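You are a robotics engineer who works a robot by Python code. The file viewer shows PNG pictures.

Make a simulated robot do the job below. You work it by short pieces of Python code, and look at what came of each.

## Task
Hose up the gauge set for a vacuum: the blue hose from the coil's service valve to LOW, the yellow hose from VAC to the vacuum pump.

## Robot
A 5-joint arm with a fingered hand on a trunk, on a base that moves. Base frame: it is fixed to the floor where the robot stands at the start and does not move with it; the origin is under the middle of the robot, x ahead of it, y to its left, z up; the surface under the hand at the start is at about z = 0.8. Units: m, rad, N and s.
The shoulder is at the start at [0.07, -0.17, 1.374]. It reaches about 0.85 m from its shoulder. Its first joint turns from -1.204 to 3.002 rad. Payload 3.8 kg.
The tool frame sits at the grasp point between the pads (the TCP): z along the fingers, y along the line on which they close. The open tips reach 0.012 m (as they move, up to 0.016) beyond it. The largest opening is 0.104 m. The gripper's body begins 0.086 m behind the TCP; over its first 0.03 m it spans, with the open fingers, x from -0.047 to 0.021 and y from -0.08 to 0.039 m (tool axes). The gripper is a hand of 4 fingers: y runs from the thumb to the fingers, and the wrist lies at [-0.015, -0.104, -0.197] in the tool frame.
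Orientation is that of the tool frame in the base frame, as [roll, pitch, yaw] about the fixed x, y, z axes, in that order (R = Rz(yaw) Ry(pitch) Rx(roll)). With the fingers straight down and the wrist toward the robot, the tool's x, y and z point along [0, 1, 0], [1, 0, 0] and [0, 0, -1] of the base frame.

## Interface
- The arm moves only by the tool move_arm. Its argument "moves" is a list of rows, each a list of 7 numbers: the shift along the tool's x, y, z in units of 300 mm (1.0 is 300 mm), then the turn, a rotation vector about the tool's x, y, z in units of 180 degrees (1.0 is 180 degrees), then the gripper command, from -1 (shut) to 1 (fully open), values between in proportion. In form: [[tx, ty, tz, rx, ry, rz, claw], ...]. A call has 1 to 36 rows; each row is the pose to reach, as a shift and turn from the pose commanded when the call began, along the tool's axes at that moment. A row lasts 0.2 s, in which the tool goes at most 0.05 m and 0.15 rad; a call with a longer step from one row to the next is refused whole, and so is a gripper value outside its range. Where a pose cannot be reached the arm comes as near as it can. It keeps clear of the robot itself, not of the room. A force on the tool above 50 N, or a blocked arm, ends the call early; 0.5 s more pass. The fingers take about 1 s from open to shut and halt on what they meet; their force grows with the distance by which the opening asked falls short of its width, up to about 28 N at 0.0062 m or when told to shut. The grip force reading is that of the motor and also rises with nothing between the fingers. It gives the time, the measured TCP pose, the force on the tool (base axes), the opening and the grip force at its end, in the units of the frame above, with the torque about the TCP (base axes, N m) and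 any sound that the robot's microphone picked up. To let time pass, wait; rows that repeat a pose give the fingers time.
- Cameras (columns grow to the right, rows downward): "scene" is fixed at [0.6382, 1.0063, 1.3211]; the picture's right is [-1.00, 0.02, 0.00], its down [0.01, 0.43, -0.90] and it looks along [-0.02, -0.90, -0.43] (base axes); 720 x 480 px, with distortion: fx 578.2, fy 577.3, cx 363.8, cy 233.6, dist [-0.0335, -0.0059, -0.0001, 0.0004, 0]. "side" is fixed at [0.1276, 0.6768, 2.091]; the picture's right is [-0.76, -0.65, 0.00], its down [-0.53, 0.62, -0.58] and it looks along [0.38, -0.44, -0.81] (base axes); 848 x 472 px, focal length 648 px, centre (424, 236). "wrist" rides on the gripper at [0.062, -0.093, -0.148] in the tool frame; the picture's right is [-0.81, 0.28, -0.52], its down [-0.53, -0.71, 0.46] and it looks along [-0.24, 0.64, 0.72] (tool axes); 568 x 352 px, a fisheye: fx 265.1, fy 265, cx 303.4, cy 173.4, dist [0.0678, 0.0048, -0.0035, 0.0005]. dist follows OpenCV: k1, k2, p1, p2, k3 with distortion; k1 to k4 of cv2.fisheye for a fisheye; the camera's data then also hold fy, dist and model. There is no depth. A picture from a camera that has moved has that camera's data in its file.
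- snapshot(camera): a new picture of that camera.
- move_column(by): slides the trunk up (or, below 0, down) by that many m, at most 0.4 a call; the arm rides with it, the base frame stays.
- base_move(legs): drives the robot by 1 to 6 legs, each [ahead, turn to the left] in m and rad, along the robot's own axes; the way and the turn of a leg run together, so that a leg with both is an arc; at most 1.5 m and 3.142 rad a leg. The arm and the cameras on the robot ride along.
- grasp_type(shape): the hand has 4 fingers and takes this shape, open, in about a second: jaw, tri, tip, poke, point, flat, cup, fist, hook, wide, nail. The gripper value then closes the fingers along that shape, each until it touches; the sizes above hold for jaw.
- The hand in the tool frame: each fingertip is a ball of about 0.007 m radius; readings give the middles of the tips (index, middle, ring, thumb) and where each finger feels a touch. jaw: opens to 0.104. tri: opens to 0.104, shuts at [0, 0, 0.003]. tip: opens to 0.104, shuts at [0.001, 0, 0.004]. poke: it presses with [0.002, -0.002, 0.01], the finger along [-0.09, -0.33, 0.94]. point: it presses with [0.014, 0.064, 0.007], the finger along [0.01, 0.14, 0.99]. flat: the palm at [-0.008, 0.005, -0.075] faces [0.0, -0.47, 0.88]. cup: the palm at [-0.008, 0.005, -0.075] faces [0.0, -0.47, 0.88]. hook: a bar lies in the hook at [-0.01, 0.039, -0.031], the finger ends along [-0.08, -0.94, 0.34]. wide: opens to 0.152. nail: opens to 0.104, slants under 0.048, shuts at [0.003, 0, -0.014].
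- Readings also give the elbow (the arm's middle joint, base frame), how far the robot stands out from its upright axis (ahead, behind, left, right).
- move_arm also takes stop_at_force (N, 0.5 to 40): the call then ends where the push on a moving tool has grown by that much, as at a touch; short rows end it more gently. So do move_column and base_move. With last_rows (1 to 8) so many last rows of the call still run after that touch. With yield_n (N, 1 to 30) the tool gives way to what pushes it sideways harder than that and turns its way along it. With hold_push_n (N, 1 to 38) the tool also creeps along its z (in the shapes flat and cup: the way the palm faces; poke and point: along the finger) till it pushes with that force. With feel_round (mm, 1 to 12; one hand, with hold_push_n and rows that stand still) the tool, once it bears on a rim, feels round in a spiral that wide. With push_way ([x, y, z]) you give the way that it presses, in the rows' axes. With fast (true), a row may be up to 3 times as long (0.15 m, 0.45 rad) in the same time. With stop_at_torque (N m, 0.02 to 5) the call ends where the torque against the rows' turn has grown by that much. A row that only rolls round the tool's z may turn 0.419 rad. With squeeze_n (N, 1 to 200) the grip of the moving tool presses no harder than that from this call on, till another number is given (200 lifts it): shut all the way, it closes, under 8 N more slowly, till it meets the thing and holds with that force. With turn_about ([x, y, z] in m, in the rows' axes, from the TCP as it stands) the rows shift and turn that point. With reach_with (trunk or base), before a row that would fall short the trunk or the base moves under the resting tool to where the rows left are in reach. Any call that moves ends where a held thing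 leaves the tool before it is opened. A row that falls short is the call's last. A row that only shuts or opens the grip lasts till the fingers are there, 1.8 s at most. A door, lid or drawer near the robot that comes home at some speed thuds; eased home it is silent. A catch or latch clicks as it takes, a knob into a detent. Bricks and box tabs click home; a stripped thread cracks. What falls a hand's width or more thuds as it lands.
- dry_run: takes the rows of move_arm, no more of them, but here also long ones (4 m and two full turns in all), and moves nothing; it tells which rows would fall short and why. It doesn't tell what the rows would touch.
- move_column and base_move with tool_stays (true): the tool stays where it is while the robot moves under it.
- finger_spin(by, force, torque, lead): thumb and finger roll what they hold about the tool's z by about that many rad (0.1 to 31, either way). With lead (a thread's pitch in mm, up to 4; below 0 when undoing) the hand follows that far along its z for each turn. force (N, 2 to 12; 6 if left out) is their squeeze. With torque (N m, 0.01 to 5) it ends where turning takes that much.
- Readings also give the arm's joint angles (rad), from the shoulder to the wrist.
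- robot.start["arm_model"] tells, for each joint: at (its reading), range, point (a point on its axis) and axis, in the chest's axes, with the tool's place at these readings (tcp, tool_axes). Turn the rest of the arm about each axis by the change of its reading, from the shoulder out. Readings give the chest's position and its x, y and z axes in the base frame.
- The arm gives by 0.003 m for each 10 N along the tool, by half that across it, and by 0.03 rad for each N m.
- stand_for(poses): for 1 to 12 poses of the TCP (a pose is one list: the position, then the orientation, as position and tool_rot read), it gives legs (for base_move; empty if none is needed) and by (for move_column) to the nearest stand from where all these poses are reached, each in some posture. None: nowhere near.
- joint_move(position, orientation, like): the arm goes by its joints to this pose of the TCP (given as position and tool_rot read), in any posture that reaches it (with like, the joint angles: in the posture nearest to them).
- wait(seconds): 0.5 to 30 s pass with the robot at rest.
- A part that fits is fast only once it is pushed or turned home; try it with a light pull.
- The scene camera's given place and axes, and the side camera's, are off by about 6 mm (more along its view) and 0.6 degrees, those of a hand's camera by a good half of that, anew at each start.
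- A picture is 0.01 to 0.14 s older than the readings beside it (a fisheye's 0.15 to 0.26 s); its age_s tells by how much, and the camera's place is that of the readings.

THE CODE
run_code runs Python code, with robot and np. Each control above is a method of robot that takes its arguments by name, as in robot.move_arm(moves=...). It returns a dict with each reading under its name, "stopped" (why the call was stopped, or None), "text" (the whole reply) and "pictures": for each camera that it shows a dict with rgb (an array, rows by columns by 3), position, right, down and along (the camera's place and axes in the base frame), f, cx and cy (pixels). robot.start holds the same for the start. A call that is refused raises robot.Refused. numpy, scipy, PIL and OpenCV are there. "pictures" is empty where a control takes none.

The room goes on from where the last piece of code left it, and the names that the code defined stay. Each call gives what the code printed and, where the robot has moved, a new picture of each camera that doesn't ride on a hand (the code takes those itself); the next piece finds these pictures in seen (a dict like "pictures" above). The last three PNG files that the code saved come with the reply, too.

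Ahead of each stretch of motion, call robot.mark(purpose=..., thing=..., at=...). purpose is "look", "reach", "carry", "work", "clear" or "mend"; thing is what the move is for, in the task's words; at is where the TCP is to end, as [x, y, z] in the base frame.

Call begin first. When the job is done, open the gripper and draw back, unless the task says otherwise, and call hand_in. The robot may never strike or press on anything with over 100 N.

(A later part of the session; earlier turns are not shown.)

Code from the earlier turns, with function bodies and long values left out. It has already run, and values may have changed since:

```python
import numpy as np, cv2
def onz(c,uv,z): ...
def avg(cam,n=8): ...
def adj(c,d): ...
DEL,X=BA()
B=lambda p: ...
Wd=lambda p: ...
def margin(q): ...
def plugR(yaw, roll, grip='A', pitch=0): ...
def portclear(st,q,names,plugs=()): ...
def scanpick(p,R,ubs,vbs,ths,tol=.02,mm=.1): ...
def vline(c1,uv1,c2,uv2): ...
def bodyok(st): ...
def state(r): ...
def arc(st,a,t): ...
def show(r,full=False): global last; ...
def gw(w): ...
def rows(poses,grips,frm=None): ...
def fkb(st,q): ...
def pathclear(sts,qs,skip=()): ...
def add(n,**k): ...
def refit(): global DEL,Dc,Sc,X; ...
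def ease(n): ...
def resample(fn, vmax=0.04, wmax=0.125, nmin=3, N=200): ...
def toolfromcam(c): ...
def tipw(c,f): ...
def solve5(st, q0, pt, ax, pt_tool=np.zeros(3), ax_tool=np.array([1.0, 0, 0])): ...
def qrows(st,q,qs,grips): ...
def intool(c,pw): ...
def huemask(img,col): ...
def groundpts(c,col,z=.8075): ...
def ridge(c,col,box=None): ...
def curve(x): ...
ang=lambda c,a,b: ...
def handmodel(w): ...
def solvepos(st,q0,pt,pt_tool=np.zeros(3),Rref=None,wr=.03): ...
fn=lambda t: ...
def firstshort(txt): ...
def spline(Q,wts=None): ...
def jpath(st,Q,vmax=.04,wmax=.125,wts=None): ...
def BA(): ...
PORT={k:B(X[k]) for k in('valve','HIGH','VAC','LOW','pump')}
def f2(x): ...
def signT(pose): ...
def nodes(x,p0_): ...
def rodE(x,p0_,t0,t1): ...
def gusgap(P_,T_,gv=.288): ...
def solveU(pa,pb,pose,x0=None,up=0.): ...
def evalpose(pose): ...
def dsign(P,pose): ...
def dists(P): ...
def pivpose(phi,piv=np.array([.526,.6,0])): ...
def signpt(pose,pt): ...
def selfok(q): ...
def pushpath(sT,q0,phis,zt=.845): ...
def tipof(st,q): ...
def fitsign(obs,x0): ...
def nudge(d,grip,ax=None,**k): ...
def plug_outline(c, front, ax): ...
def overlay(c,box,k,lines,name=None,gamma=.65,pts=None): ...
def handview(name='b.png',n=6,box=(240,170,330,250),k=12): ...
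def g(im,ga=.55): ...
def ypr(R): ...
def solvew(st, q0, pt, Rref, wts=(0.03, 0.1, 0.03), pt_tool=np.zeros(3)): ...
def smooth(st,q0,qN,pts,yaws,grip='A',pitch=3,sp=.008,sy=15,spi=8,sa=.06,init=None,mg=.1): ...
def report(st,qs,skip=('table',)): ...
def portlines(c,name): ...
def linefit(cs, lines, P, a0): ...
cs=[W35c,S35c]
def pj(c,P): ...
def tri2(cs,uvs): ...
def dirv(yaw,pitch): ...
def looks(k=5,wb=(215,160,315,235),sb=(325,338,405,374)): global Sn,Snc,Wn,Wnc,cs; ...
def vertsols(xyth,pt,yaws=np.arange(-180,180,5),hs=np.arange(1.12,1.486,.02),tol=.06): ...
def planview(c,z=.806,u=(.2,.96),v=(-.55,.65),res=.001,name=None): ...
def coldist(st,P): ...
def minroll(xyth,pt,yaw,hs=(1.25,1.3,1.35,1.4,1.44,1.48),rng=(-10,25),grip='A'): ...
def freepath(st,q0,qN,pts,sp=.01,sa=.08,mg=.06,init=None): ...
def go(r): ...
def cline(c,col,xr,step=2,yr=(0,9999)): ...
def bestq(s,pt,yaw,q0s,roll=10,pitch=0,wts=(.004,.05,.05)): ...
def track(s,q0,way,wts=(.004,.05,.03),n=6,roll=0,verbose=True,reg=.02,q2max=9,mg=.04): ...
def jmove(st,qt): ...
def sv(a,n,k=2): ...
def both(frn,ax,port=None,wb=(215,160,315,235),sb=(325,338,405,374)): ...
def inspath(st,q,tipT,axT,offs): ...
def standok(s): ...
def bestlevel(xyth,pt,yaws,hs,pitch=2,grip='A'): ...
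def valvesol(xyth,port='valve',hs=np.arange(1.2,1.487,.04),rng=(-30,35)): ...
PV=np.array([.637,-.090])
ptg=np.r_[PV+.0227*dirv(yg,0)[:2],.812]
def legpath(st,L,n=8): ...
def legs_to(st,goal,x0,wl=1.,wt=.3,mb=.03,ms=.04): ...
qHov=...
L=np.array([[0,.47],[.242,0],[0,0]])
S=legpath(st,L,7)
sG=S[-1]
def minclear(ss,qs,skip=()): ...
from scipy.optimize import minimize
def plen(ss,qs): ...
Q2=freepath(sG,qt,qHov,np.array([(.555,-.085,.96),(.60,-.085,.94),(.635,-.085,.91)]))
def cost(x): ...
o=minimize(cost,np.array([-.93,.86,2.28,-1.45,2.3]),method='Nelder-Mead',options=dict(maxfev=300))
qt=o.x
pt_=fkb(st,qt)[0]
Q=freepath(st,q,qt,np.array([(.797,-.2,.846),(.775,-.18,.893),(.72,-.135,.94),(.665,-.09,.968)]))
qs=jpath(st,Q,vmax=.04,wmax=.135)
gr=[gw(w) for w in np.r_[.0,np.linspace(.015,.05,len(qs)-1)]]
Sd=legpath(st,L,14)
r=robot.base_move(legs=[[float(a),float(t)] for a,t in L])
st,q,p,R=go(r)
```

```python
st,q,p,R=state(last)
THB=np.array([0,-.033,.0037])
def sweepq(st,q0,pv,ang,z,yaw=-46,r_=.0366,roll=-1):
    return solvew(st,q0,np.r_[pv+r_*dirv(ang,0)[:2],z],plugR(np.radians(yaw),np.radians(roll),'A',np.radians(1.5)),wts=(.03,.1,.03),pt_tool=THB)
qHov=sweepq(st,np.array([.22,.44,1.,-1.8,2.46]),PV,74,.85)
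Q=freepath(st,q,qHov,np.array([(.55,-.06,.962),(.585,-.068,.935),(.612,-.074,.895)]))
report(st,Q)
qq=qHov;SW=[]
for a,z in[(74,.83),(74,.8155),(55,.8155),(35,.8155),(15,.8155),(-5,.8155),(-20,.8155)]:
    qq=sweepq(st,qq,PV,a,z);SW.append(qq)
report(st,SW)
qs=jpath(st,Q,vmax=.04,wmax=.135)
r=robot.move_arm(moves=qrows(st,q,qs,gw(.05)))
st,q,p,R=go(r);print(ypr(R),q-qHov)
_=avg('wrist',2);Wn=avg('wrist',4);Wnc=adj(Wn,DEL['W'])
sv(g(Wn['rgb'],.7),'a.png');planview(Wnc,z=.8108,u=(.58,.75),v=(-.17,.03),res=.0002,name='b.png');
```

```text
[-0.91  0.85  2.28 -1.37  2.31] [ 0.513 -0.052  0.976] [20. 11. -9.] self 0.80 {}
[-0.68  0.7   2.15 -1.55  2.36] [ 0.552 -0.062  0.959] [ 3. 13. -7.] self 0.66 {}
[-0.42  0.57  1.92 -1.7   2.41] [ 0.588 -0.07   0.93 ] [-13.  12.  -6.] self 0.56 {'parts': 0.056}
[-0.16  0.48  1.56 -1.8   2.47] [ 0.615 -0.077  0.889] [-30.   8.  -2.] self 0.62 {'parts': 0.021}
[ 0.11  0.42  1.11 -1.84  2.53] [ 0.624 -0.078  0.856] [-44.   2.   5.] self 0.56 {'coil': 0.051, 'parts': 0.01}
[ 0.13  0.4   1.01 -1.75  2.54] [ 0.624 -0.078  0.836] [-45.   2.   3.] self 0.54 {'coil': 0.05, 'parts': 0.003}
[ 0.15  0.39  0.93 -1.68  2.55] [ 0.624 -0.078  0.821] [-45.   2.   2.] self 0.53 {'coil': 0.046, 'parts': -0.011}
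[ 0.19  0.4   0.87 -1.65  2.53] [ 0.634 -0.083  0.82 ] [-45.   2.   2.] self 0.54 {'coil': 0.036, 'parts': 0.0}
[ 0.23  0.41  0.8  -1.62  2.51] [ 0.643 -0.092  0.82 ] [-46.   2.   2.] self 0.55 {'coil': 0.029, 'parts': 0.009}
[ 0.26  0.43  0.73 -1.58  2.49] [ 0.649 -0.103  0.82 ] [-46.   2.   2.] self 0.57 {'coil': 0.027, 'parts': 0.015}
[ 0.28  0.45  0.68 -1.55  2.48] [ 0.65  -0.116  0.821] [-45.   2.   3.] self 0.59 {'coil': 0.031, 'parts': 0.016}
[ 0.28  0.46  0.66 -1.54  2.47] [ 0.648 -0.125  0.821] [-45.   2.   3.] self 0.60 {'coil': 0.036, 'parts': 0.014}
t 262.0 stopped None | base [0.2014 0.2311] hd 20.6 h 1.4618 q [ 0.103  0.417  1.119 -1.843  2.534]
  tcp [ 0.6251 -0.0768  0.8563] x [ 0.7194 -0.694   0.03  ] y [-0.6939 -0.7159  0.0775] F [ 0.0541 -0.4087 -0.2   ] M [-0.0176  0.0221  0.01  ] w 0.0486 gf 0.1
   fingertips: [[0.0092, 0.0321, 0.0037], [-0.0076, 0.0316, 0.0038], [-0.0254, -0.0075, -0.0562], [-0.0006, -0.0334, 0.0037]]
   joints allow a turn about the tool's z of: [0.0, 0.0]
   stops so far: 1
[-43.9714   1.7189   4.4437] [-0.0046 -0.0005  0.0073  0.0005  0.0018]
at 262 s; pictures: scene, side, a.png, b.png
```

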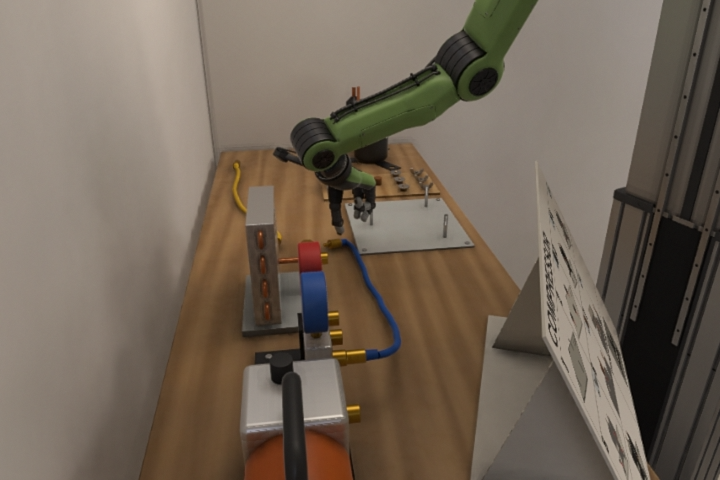

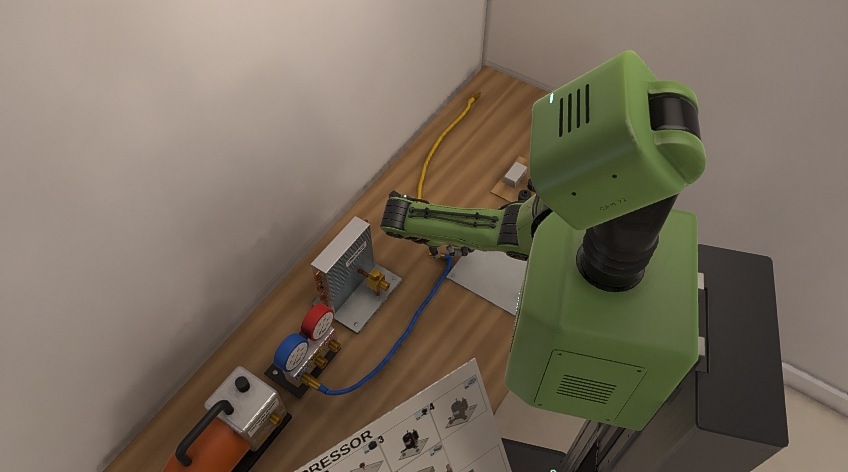

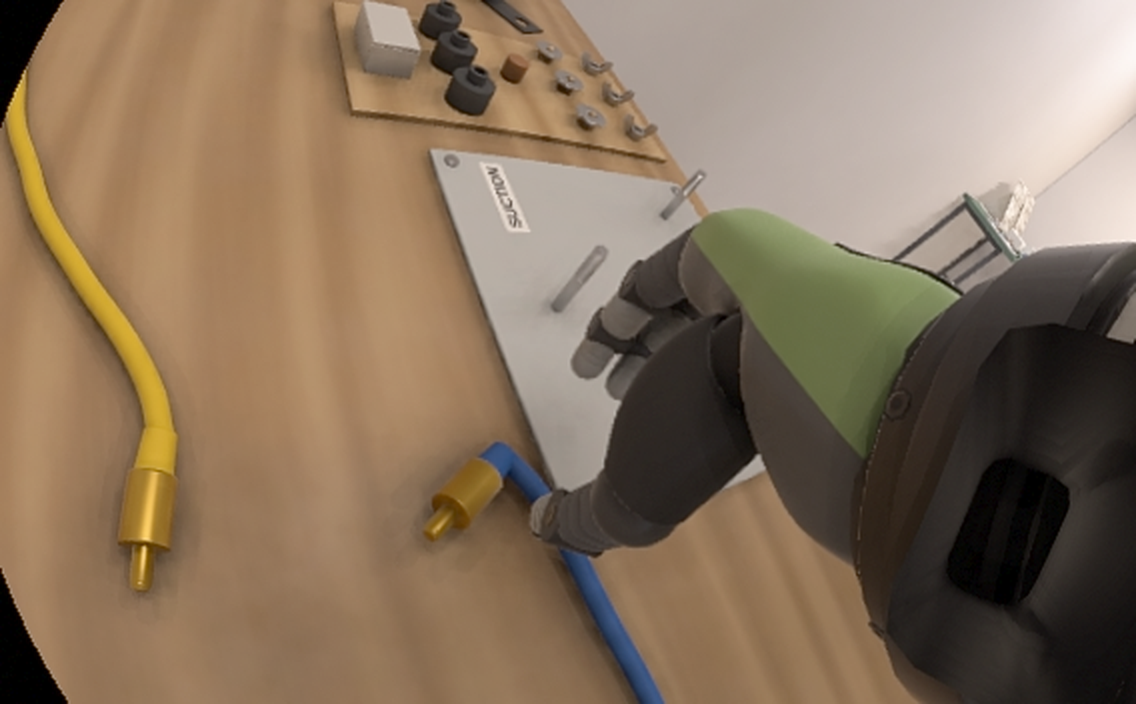

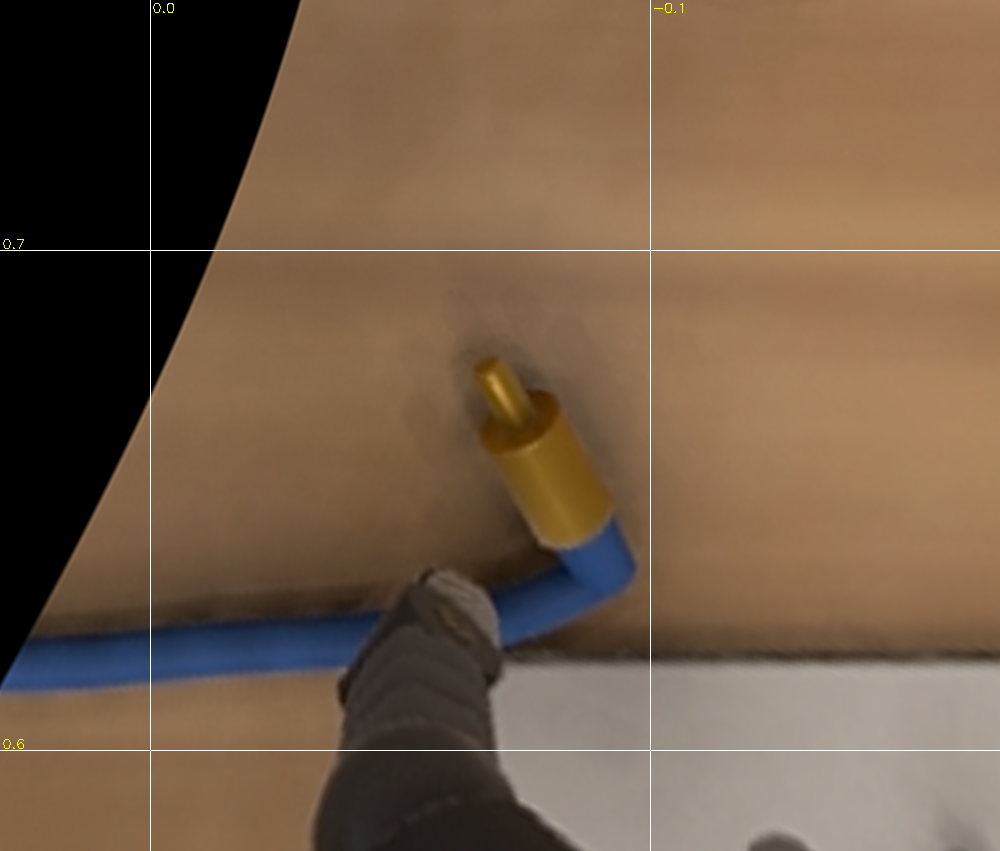

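```python
st,q,p,R=state(last);pm,Rm=fkb(st,q);pc_,Rc_=toolfromcam(Wn);off=pm-B(pc_);print(off)
PV=np.array([.6345,-.0915]);pv=PV+off[:2]
qq=q;SW=[]
for a,z in[(73,.832),(72,.819),(66,.8155),(50,.8155),(33,.8155),(16,.8155),(-1,.8155),(-12,.8155),(-18,.8155)]:
    qq=sweepq(st,qq,pv,a,z);SW.append(qq)
robot.mark(purpose='work',thing='blue hose, free plug: nudge it into line',at=[float(x) for x in Wd(fkb(st,SW[-1])[0])])
go(robot.move_arm(moves=qrows(st,q,SW[:1],gw(.05))))
r=robot.move_arm(moves=qrows(st,SW[0],SW[1:],gw(.05)),stop_at_force=5)
st,q,p,R=show(r);print(ypr(R),q-SW[-1])
_=avg('wrist',2);Wn=avg('wrist',4);Wnc=adj(Wn,DEL['W'])
sv(g(Wn['rgb'],.7),'a.png');planview(Wnc,z=.8108,u=(.58,.75),v=(-.17,.03),res=.0002,name='b.png');
```

```text
[-0.0009  0.0003  0.0005]
t 263.3 stopped None | base [0.2016 0.2312] hd 20.6 h 1.4618 q [ 0.12   0.408  1.026 -1.766  2.538]
  tcp [ 0.6223 -0.0797  0.8369] x [ 0.7152 -0.6984  0.027 ] y [-0.6982 -0.7124  0.0705] F [-0.8829  0.2012  0.1   ] M [ 0.0099 -0.0011  0.02  ] w 0.0486 gf 0.1
   fingertips: [[0.0092, 0.0321, 0.0037], [-0.0076, 0.0316, 0.0038], [-0.0254, -0.0075, -0.0562], [-0.0006, -0.0334, 0.0037]]
   joints allow a turn about the tool's z of: [0.0, 0.0]
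   stops so far: 1
t 266.7 stopped None | base [0.2016 0.2311] hd 20.6 h 1.4618 q [ 0.279  0.459  0.667 -1.546  2.468]
  tcp [ 0.6472 -0.1263  0.8216] x [ 0.7019 -0.7118  0.026 ] y [-0.7119 -0.6998  0.0585] F [ 0.6389 -0.576   0.8   ] M [-0.0034 -0.0298  0.    ] w 0.0484 gf 0.0
   fingertips: [[0.0092, 0.0321, 0.0037], [-0.0076, 0.0316, 0.0038], [-0.0254, -0.0075, -0.0562], [-0.0006, -0.0334, 0.0037]]
   joints allow a turn about the tool's z of: [0.0, 0.0]
   stops so far: 1
[-45.4038   1.4897   3.356 ] [ 0.0082  0.002  -0.0146  0.0069 -0.0004]
at 267 s; pictures: scene, side, a.png, b.png
```

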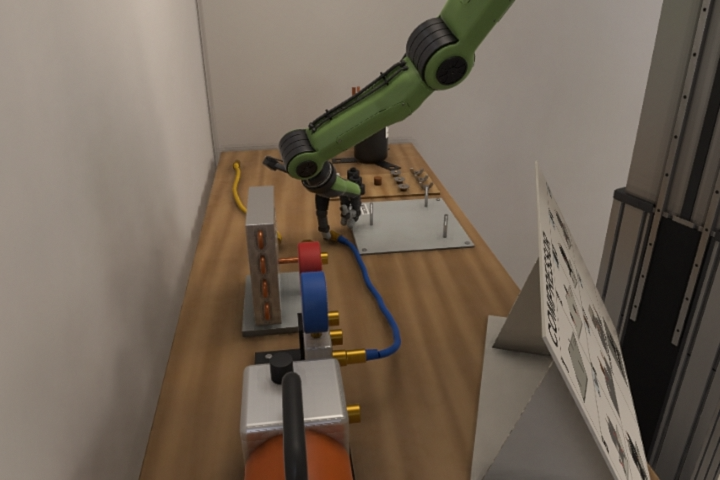

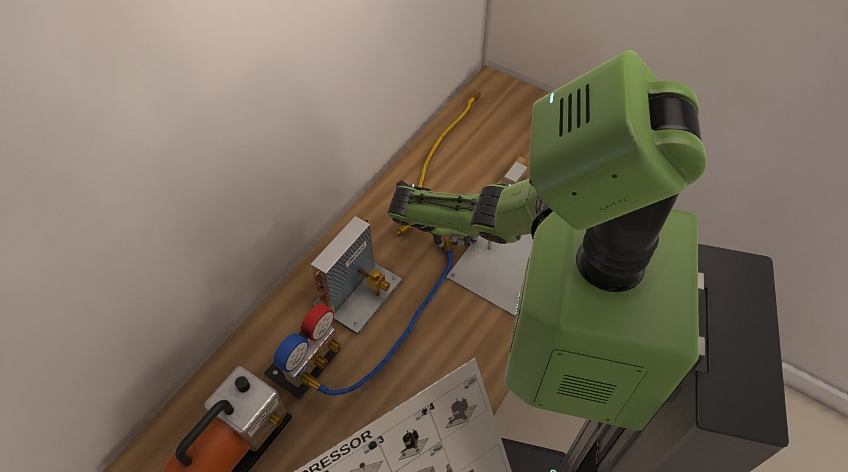

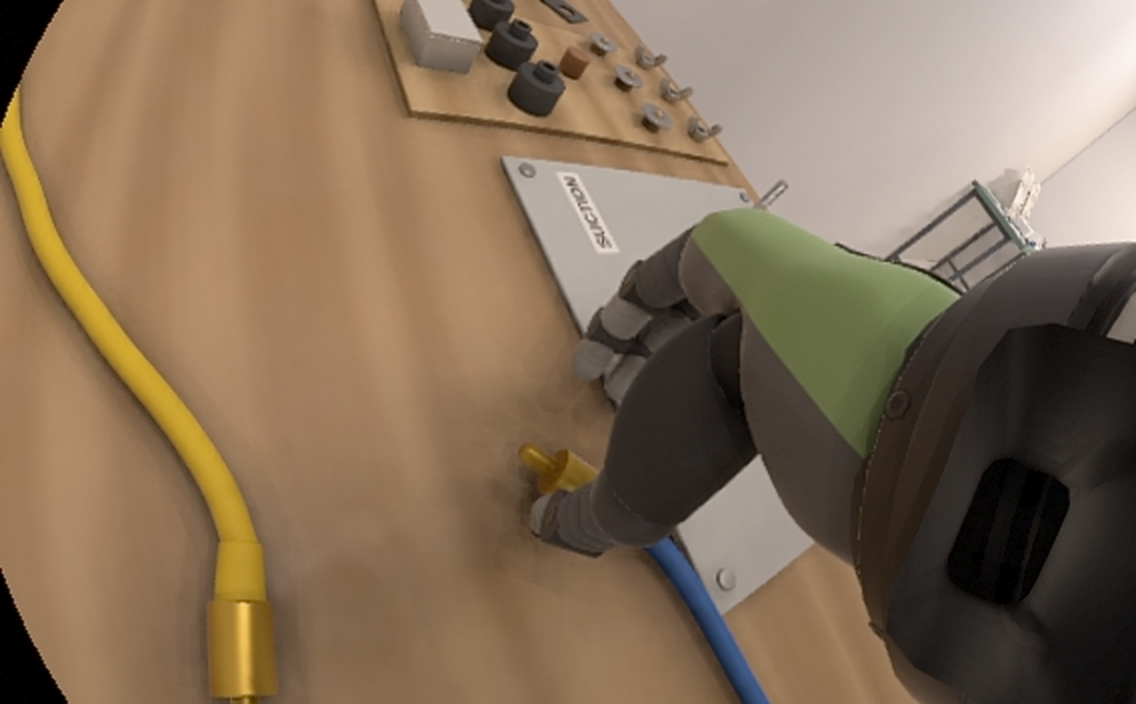

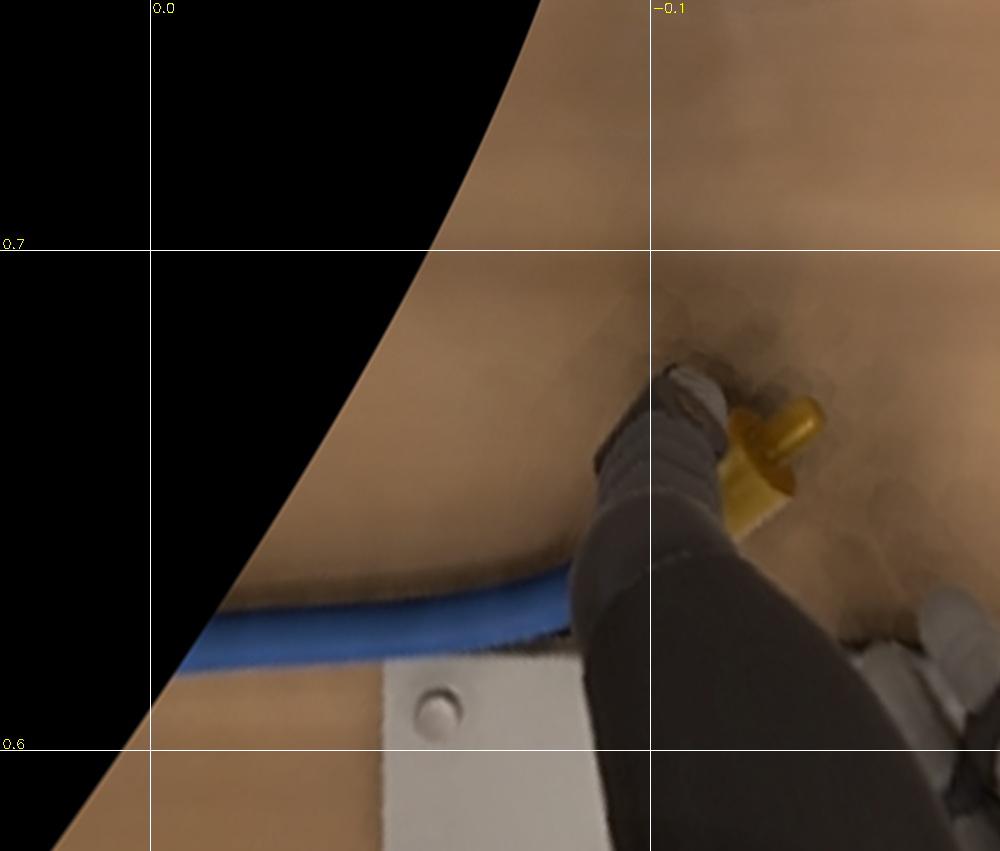

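```python
st,q,p,R=state(last);pm,Rm=fkb(st,q);pc_,Rc_=toolfromcam(Wn);off=pm-B(pc_)
frB=np.array([.6595,-.1225,.8108]);yb=-47
Rr=plugR(np.radians(-45),0,'A',np.radians(1.5))
tg=frB-.0187*dirv(yb,0)-.002*Rr[:,1]+off;tg[2]=.8175
q1=solvew(st,q,tg+[0,0,.002],Rr,wts=(.02,.1,.05));q2=solvew(st,q1,tg,Rr,wts=(.02,.1,.05))
report(st,[q1,q2])
robot.mark(purpose='reach',thing='blue hose, free plug',at=[float(x) for x in Wd(tg-[0,0,.005])])
r=robot.move_arm(moves=qrows(st,q,[(q+q1)/2,q1,q1,q2,q2],[gw(.05),gw(.05),gw(.04),gw(.031),gw(.031)]))
st,q,p,R=go(r);print(ypr(R))
c,cc=handview();pc_,Rc_=toolfromcam(c)
```

```text
[ 0.25  0.43  0.74 -1.58  2.49] [ 0.648 -0.106  0.819] [-45.   2.   2.] self 0.57 {'coil': 0.029, 'parts': 0.013}
[ 0.26  0.43  0.73 -1.56  2.49] [ 0.648 -0.106  0.817] [-45.   2.   2.] self 0.57 {'coil': 0.029, 'parts': 0.013}
t 268.8 stopped None | base [0.2017 0.2313] hd 20.6 h 1.4618 q [ 0.26   0.433  0.726 -1.567  2.482]
  tcp [ 0.6484 -0.1048  0.8179] x [ 0.7097 -0.7041  0.022 ] y [-0.7044 -0.7088  0.0386] F [0.1333 0.2868 0.    ] M [ 0.042   0.0153 -0.03  ] w 0.0292 gf 0.2
   fingertips: [[0.0076, 0.0202, 0.0038], [-0.0082, 0.0207, 0.0038], [-0.0254, -0.0075, -0.0562], [-0.0006, -0.0195, 0.0021]]
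   joints allow a turn about the tool's z of: [0.0, 0.0]
   stops so far: 1
[-44.7736   1.2605   2.2107]
at 269 s; pictures: scene, side, b.png
```

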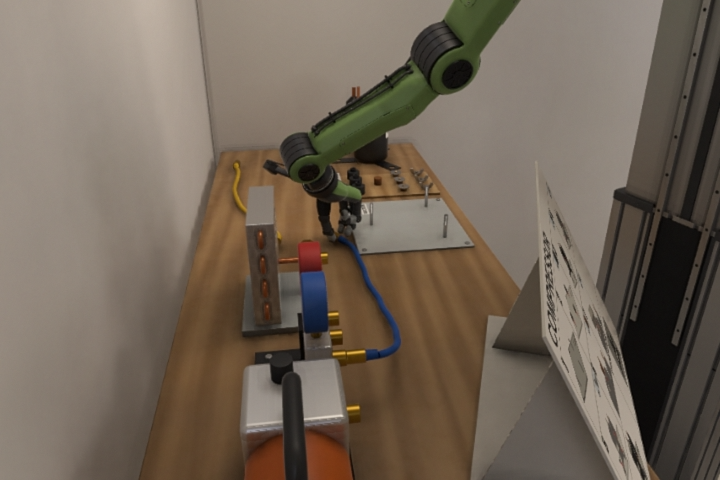

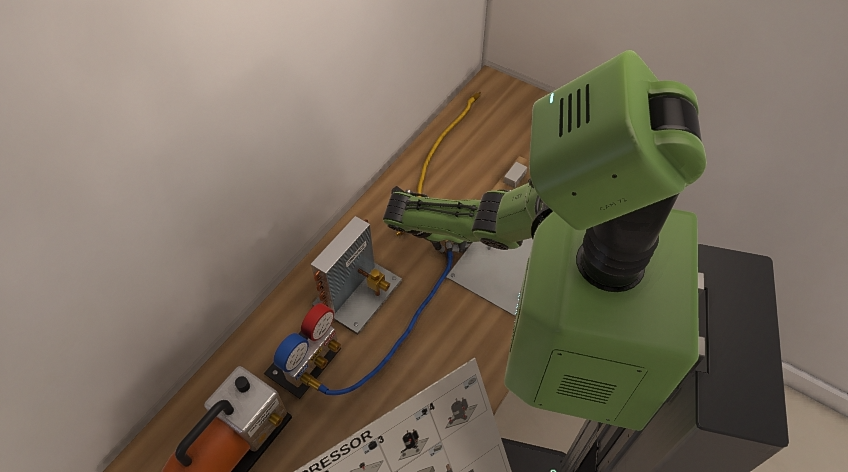

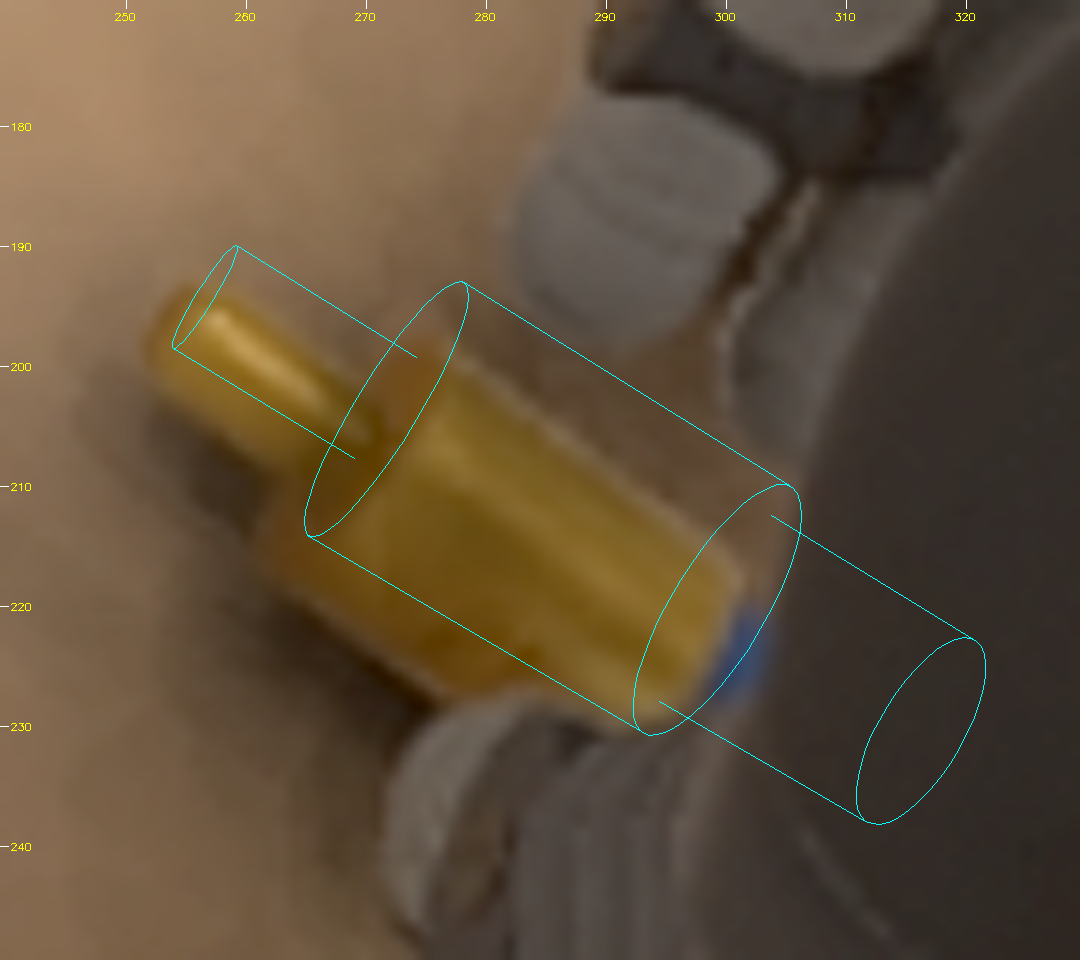

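```python
def settle(st,q,cc,pc_,Rc_,uvf,uvr,xw=.0187,yw=.001,zc=.8108,dyaw=0.,drop=(.002,.0045,.007),pitch=1.5,roll=0):
    pm,Rm=fkb(st,q);Pf=onz(cc,uvf,zc);Pr=onz(cc,uvr,zc);a=B(Pf-Pr);ft=Rc_.T@(Pf-pc_)
    print('front in tool',ft,'len',np.linalg.norm(a).round(4),'plug yaw',np.degrees(np.arctan2(a[1],a[0])).round(1),'hand',ypr(Rm))
    fm=pm+Rm@ft;Rr=plugR(np.radians(ypr(Rm)[0]+dyaw),np.radians(roll),'A',np.radians(pitch))
    t=fm-Rr@np.array([xw,yw,0]);qs=[];qq=q
    for d in drop:
        qq=solvew(st,qq,np.r_[t[:2],pm[2]-d],Rr,wts=(.01,.1,.06));qs.append(qq)
    print('shift',(t-pm)[:2]);report(st,qs);return qs
st,q,p,R=state(last)
qs=settle(st,q,cc,pc_,Rc_,(268.2,207.5),(294.5,226),dyaw=-.5)
r=robot.move_arm(moves=qrows(st,q,qs,gw(.031)),stop_at_force=2.5)
st,q,p,R=show(r);print(ypr(R))
c,cc=handview();pc_,Rc_=toolfromcam(c)
```

```text
front in tool [0.0188 0.0008 0.0071] len 0.0238 plug yaw -50.8 hand [-44.7808   1.4088   2.0465]
shift [ 0.0003 -0.0001]
[ 0.27  0.43  0.7  -1.55  2.49] [ 0.649 -0.106  0.816] [-45.   2.   2.] self 0.57 {'coil': 0.028, 'parts': 0.014}
[ 0.28  0.43  0.69 -1.54  2.49] [ 0.649 -0.106  0.814] [-45.   2.   2.] self 0.57 {'coil': 0.028, 'parts': 0.014}
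[ 0.28  0.43  0.67 -1.52  2.49] [ 0.649 -0.106  0.811] [-45.   2.   1.] self 0.57 {'coil': 0.028, 'parts': 0.014}
t 270.2 stopped stopped in row 3: the force on the tool changed by as much as was asked; the commanded pose now lies on the row's line, as far along as the tool got | base [0.2    0.2329] hd 20.6 h 1.4619 q [ 0.276  0.428  0.686 -1.536  2.492]
  tcp [ 0.6498 -0.103   0.8118] x [ 0.7025 -0.7111  0.03  ] y [-0.7117 -0.702   0.0256] F [-1.6098  0.8879  3.5   ] M [ 0.0131 -0.0619  0.02  ] w 0.0287 gf 0.1
   fingertips: [[0.0081, 0.0231, 0.0044], [-0.0078, 0.0226, 0.0039], [-0.0249, -0.0067, -0.054], [0.0004, -0.023, 0.003]]
   touch: [-, -, -, [0.0023, -0.0258, 0.0119]]
   joints allow a turn about the tool's z of: [0.0, 0.0]
   stops so far: 1
   stopped in row 3: the force on the tool changed by as much as was asked; the commanded pose now lies on the row's line, as far along as the tool got
[-45.3465   1.7189   1.4657]
at 270 s; pictures: scene, side, b.png
```

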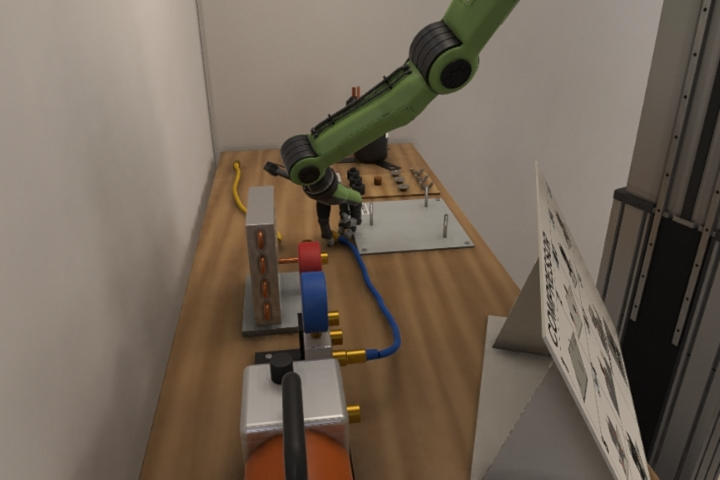

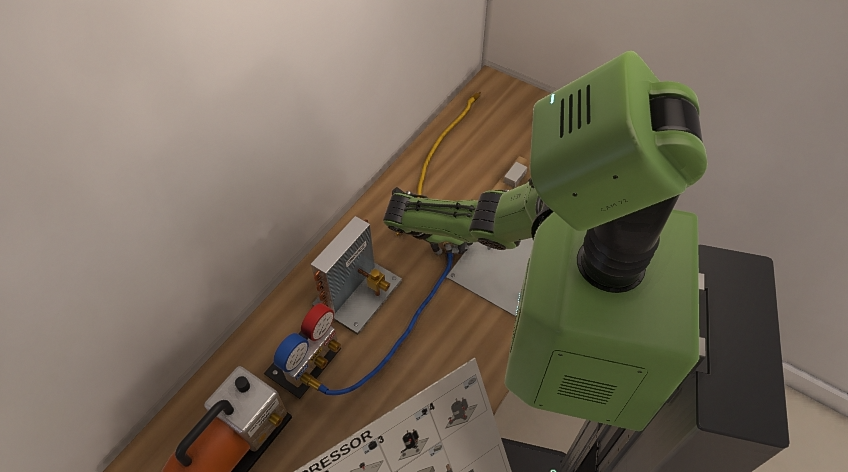

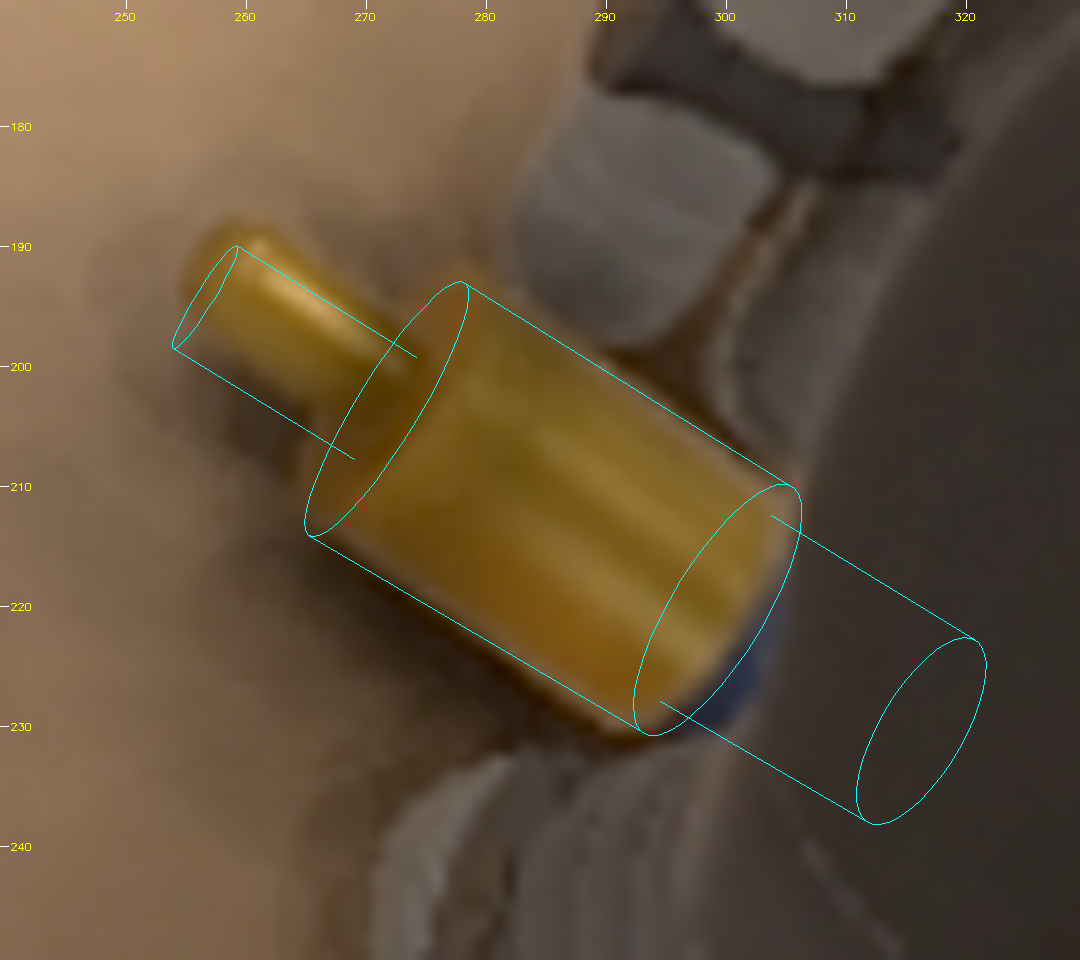

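```python
st,q,p,R=state(last);pm,Rm=fkb(st,q)
dz=(Rm.T@np.array([0,0,-.001])+[.0007,0,0])/.3
rw=[[float(dz[0]),float(dz[1]),float(dz[2]),0,0,0,g_] for g_ in (gw(.024),-1,-1)]
r=robot.move_arm(moves=rw,squeeze_n=24)
st,q,p,R=go(r);print(ypr(R))
c,cc=handview(n=3);pc_,Rc_=toolfromcam(c)
qN=solve5(st,np.array([0,.25,1.5,-1.6,1.9]),np.array([.640,.0905,.8745]),dirv(0,0))
pts=np.array([(.648,-.097,.84),(.642,-.065,.868),(.634,-.015,.878),(.631,.035,.879),(.634,.072,.877)])
Q=smooth(st,q,qN,pts,[-45,-40,-31,-20,-9],pitch=0,sp=.005,sy=8,spi=5,sa=.08)
report(st,Q);print([round(portclear(st,x,['valve']),3) for x in Q])
```

```text
t 271.4 stopped None | base [0.2038 0.2318] hd 20.6 h 1.4608 q [ 0.274  0.429  0.682 -1.534  2.492]
  tcp [ 0.6494 -0.1059  0.8123] x [ 0.7033 -0.7104  0.028 ] y [-0.7109 -0.7027  0.0276] F [ 0.366   0.5622 -0.4   ] M [-0.0011 -0.0099 -0.04  ] w 0.0191 gf 16.8
   mean force: [0.14, 0.32, 0.15]
   fingertips: [[0.0086, 0.0152, 0.0033], [-0.0101, 0.0149, 0.0014], [-0.0244, -0.0053, -0.065], [0.0019, -0.0106, 0.0012]]
   touch: [[0.008, 0.0107, 0.0027], [-0.007, 0.011, 0.0017], -, [0.0011, -0.0055, 0.0007]]
   joints allow a turn about the tool's z of: [0.0, 0.0]
   stops so far: 1
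[-45.2892   1.6043   1.5803]
[ 0.27  0.43  0.68 -1.53  2.49] [ 0.649 -0.106  0.811] [-45.   2.   2.] self 0.57 {'coil': 0.026, 'parts': 0.015}
[ 0.17  0.44  0.95 -1.71  2.47] [ 0.648 -0.097  0.841] [-42.   1.   3.] self 0.58 {'coil': 0.038, 'parts': 0.02}
[ 0.08  0.42  1.21 -1.84  2.43] [ 0.643 -0.065  0.867] [-37.   0.   1.] self 0.56 {'coil': 0.04, 'parts': 0.032}
[ 0.01  0.37  1.42 -1.88  2.35] [ 0.635 -0.015  0.877] [-30.  -2.  -4.] self 0.51 {'coil': 0.04, 'parts': 0.042}
[-0.04  0.31  1.55 -1.84  2.24] [0.631 0.035 0.879] [-21.  -3. -12.] self 0.45 {'coil': 0.056, 'parts': 0.071}
[-0.07  0.27  1.62 -1.75  2.1 ] [0.634 0.072 0.877] [-10.  -2. -18.] self 0.41 {'coil': 0.053}
[-0.09  0.25  1.64 -1.65  1.94] [0.64  0.091 0.875] [  0.  -0. -21.] self 0.39 {'coil': 0.047}
[0.117, 0.122, 0.119, 0.079, 0.046, 0.041, 0.031]
at 272 s; pictures: scene, side, b.png
```

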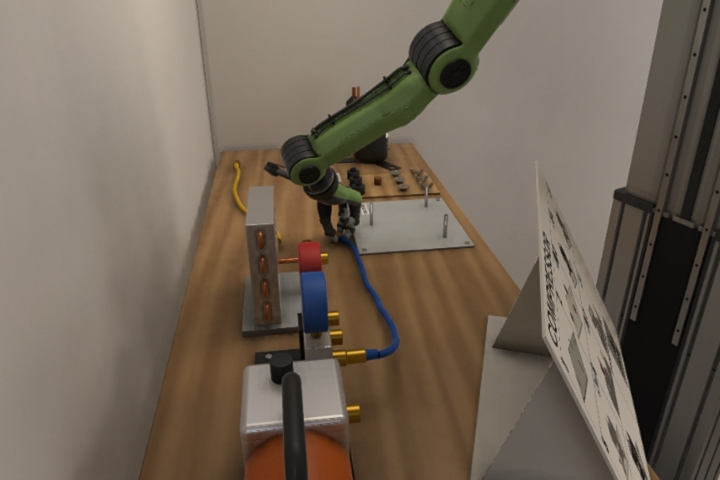

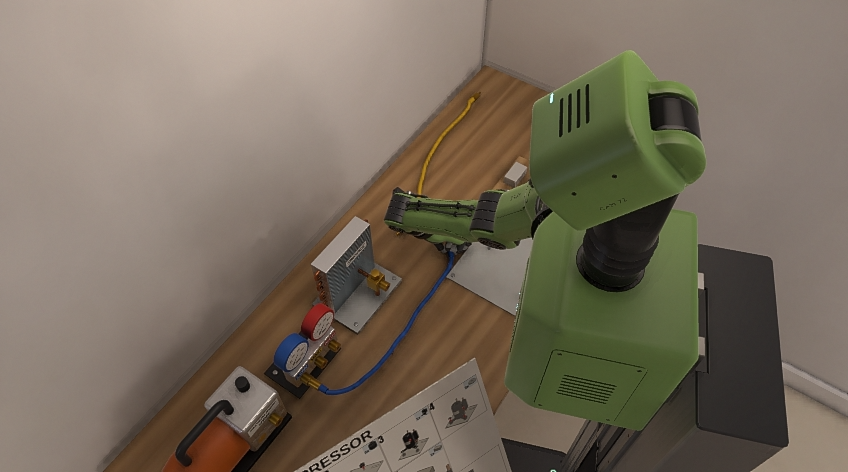

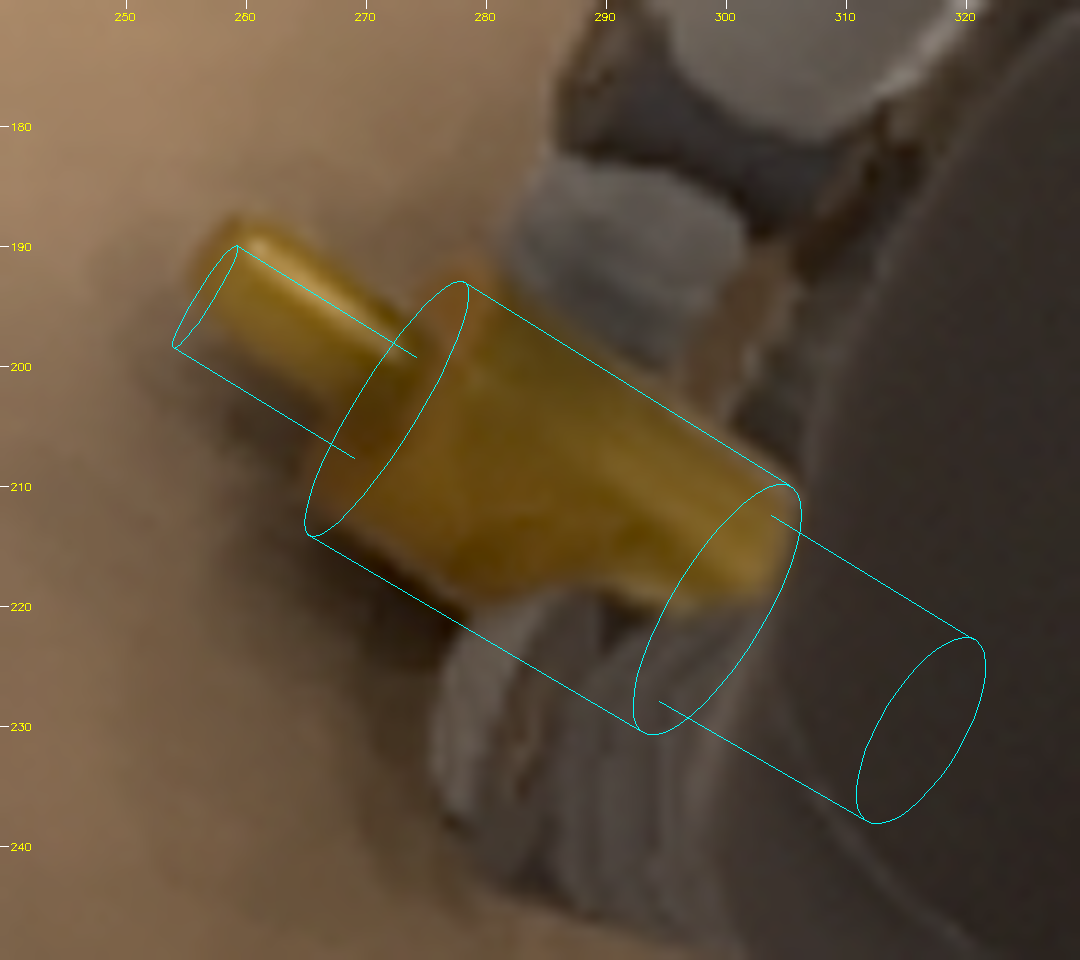

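```python
robot.mark(purpose='carry',thing='blue hose to the service valve',at=[float(x) for x in Wd(PORT['valve']-[.017,0,0])])
qs=jpath(st,Q,vmax=.022,wmax=.09);print(len(qs))
r=robot.move_arm(moves=qrows(st,q,qs,-1))
st,q,p,R=show(r);print(ypr(R),q-qs[-1])
looks(k=4,wb=(215,160,315,235),sb=(312,240,382,276))
```

```text
15
t 275.0 stopped None | base [0.2039 0.2318] hd 20.6 h 1.4608 q [-0.084  0.255  1.637 -1.649  1.936]
  tcp [0.6406 0.0899 0.8762] x [1.     0.0016 0.001 ] y [ 0.0018 -0.9314 -0.364 ] F [ 0.7043 -0.8854 -0.6   ] M [ 0.0264 -0.0332 -0.08  ] w 0.0145 gf 23.7
   fingertips: [[0.0093, 0.0143, 0.004], [-0.0093, 0.0138, 0.0027], [-0.0248, -0.0036, -0.0664], [0.001, -0.0119, 0.0024]]
   touch: [[0.009, 0.0111, 0.003], [-0.0073, 0.0102, 0.0035], -, [0.001, -0.0066, 0.0018]]
   joints allow a turn about the tool's z of: [0.0, 0.0]
   stops so far: 1
[  0.089    0.0573 -21.348 ] [ 0.0036  0.0007 -0.0023  0.     -0.0048]
at 275 s; pictures: scene, side, a.png, b.png
```

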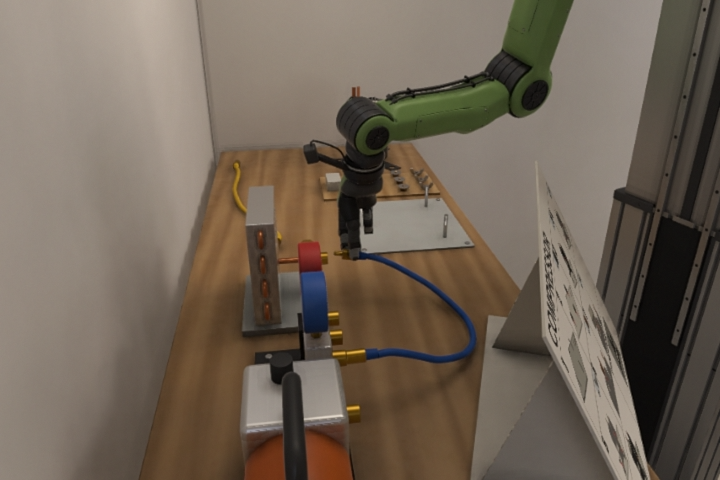

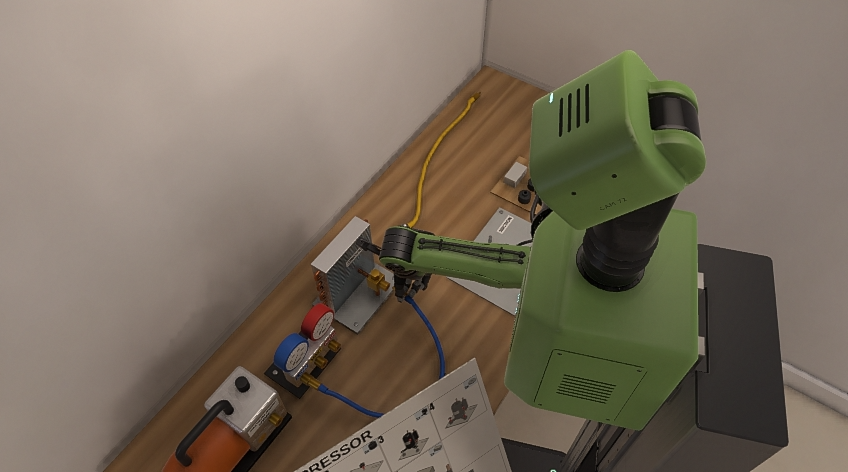

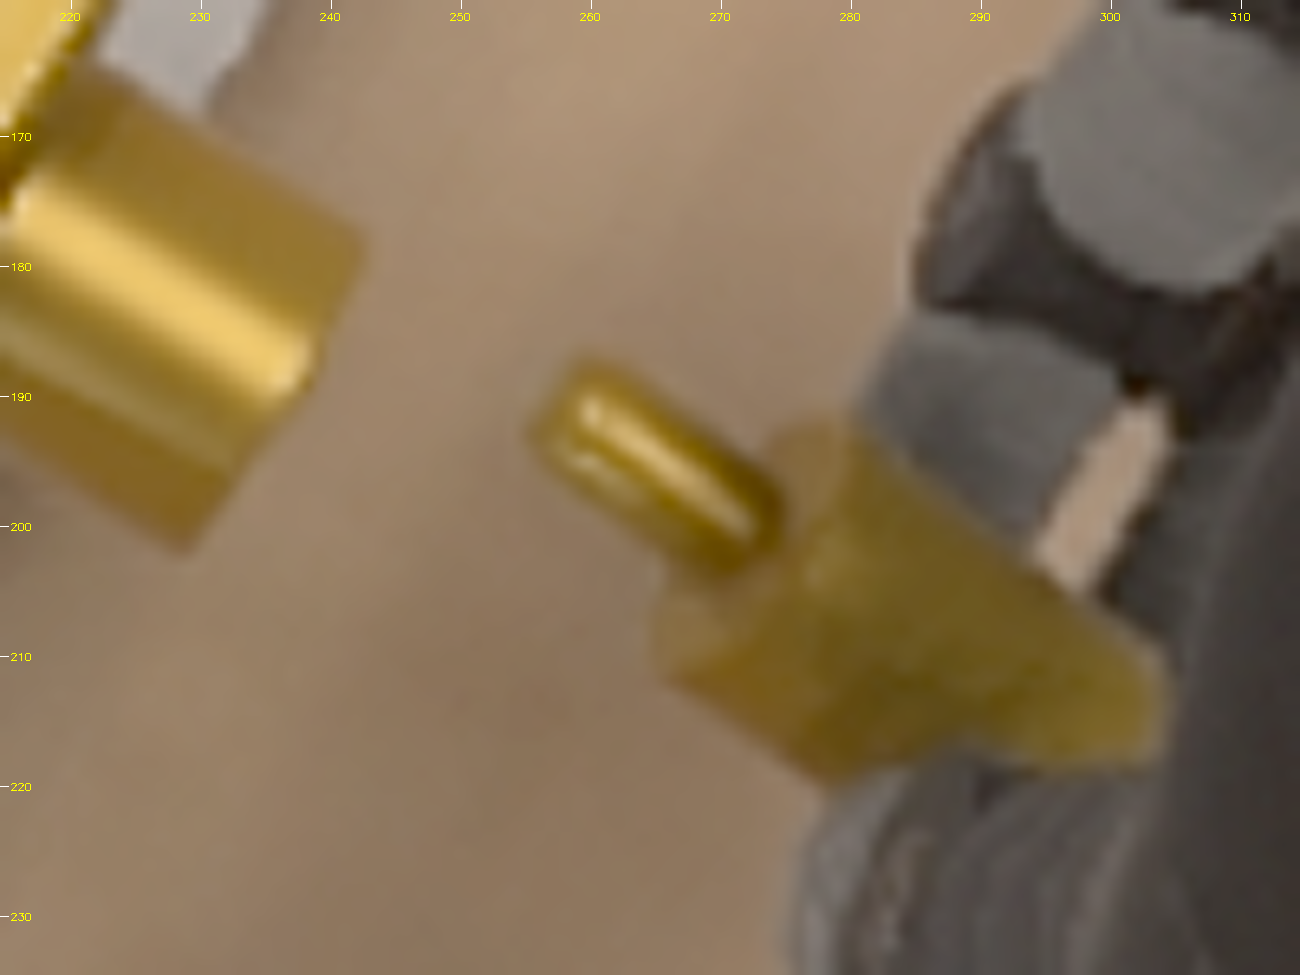

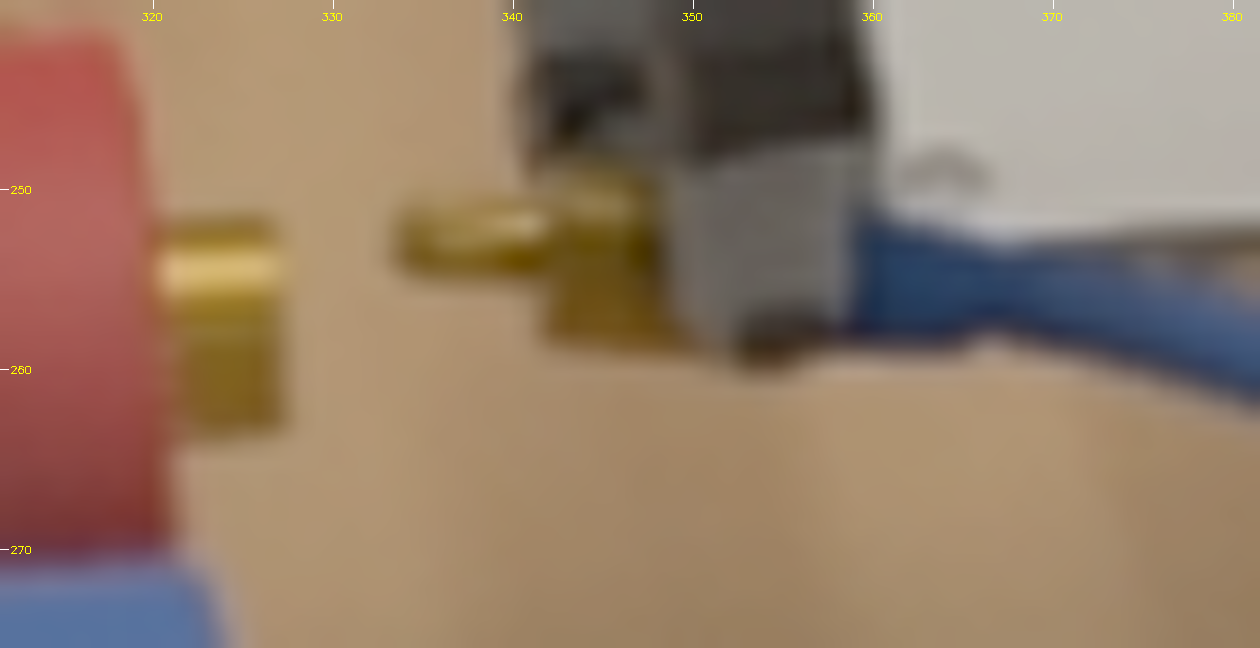

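```python
port=tri2(cs,[(236.0,189.9),(327.3,257.5)]);tip=tri2(cs,[(257.3,189.8),(333.3,252.6)]);frn=tri2(cs,[(272.0,201.3),(341.7,253.2)])
print(port,tip,frn)
a=linefit(cs,[.73,.09],frn[0],[0,0]);print(a)
both(frn[0],dirv(*a),port[0],sb=(312,240,382,276))
```

```text
(array([0.6866, 0.0933, 0.8716]), array([ 0.31,  0.21, -0.89,  0.1 ])) (array([0.6748, 0.0862, 0.8761]), array([ 0.06,  0.04, -0.16,  0.03])) (array([0.6615, 0.0872, 0.8743]), array([ 0.15,  0.08, -0.38,  0.1 ]))
[-2.2626  9.1431]
at 275 s; pictures: a.png, b.png
```

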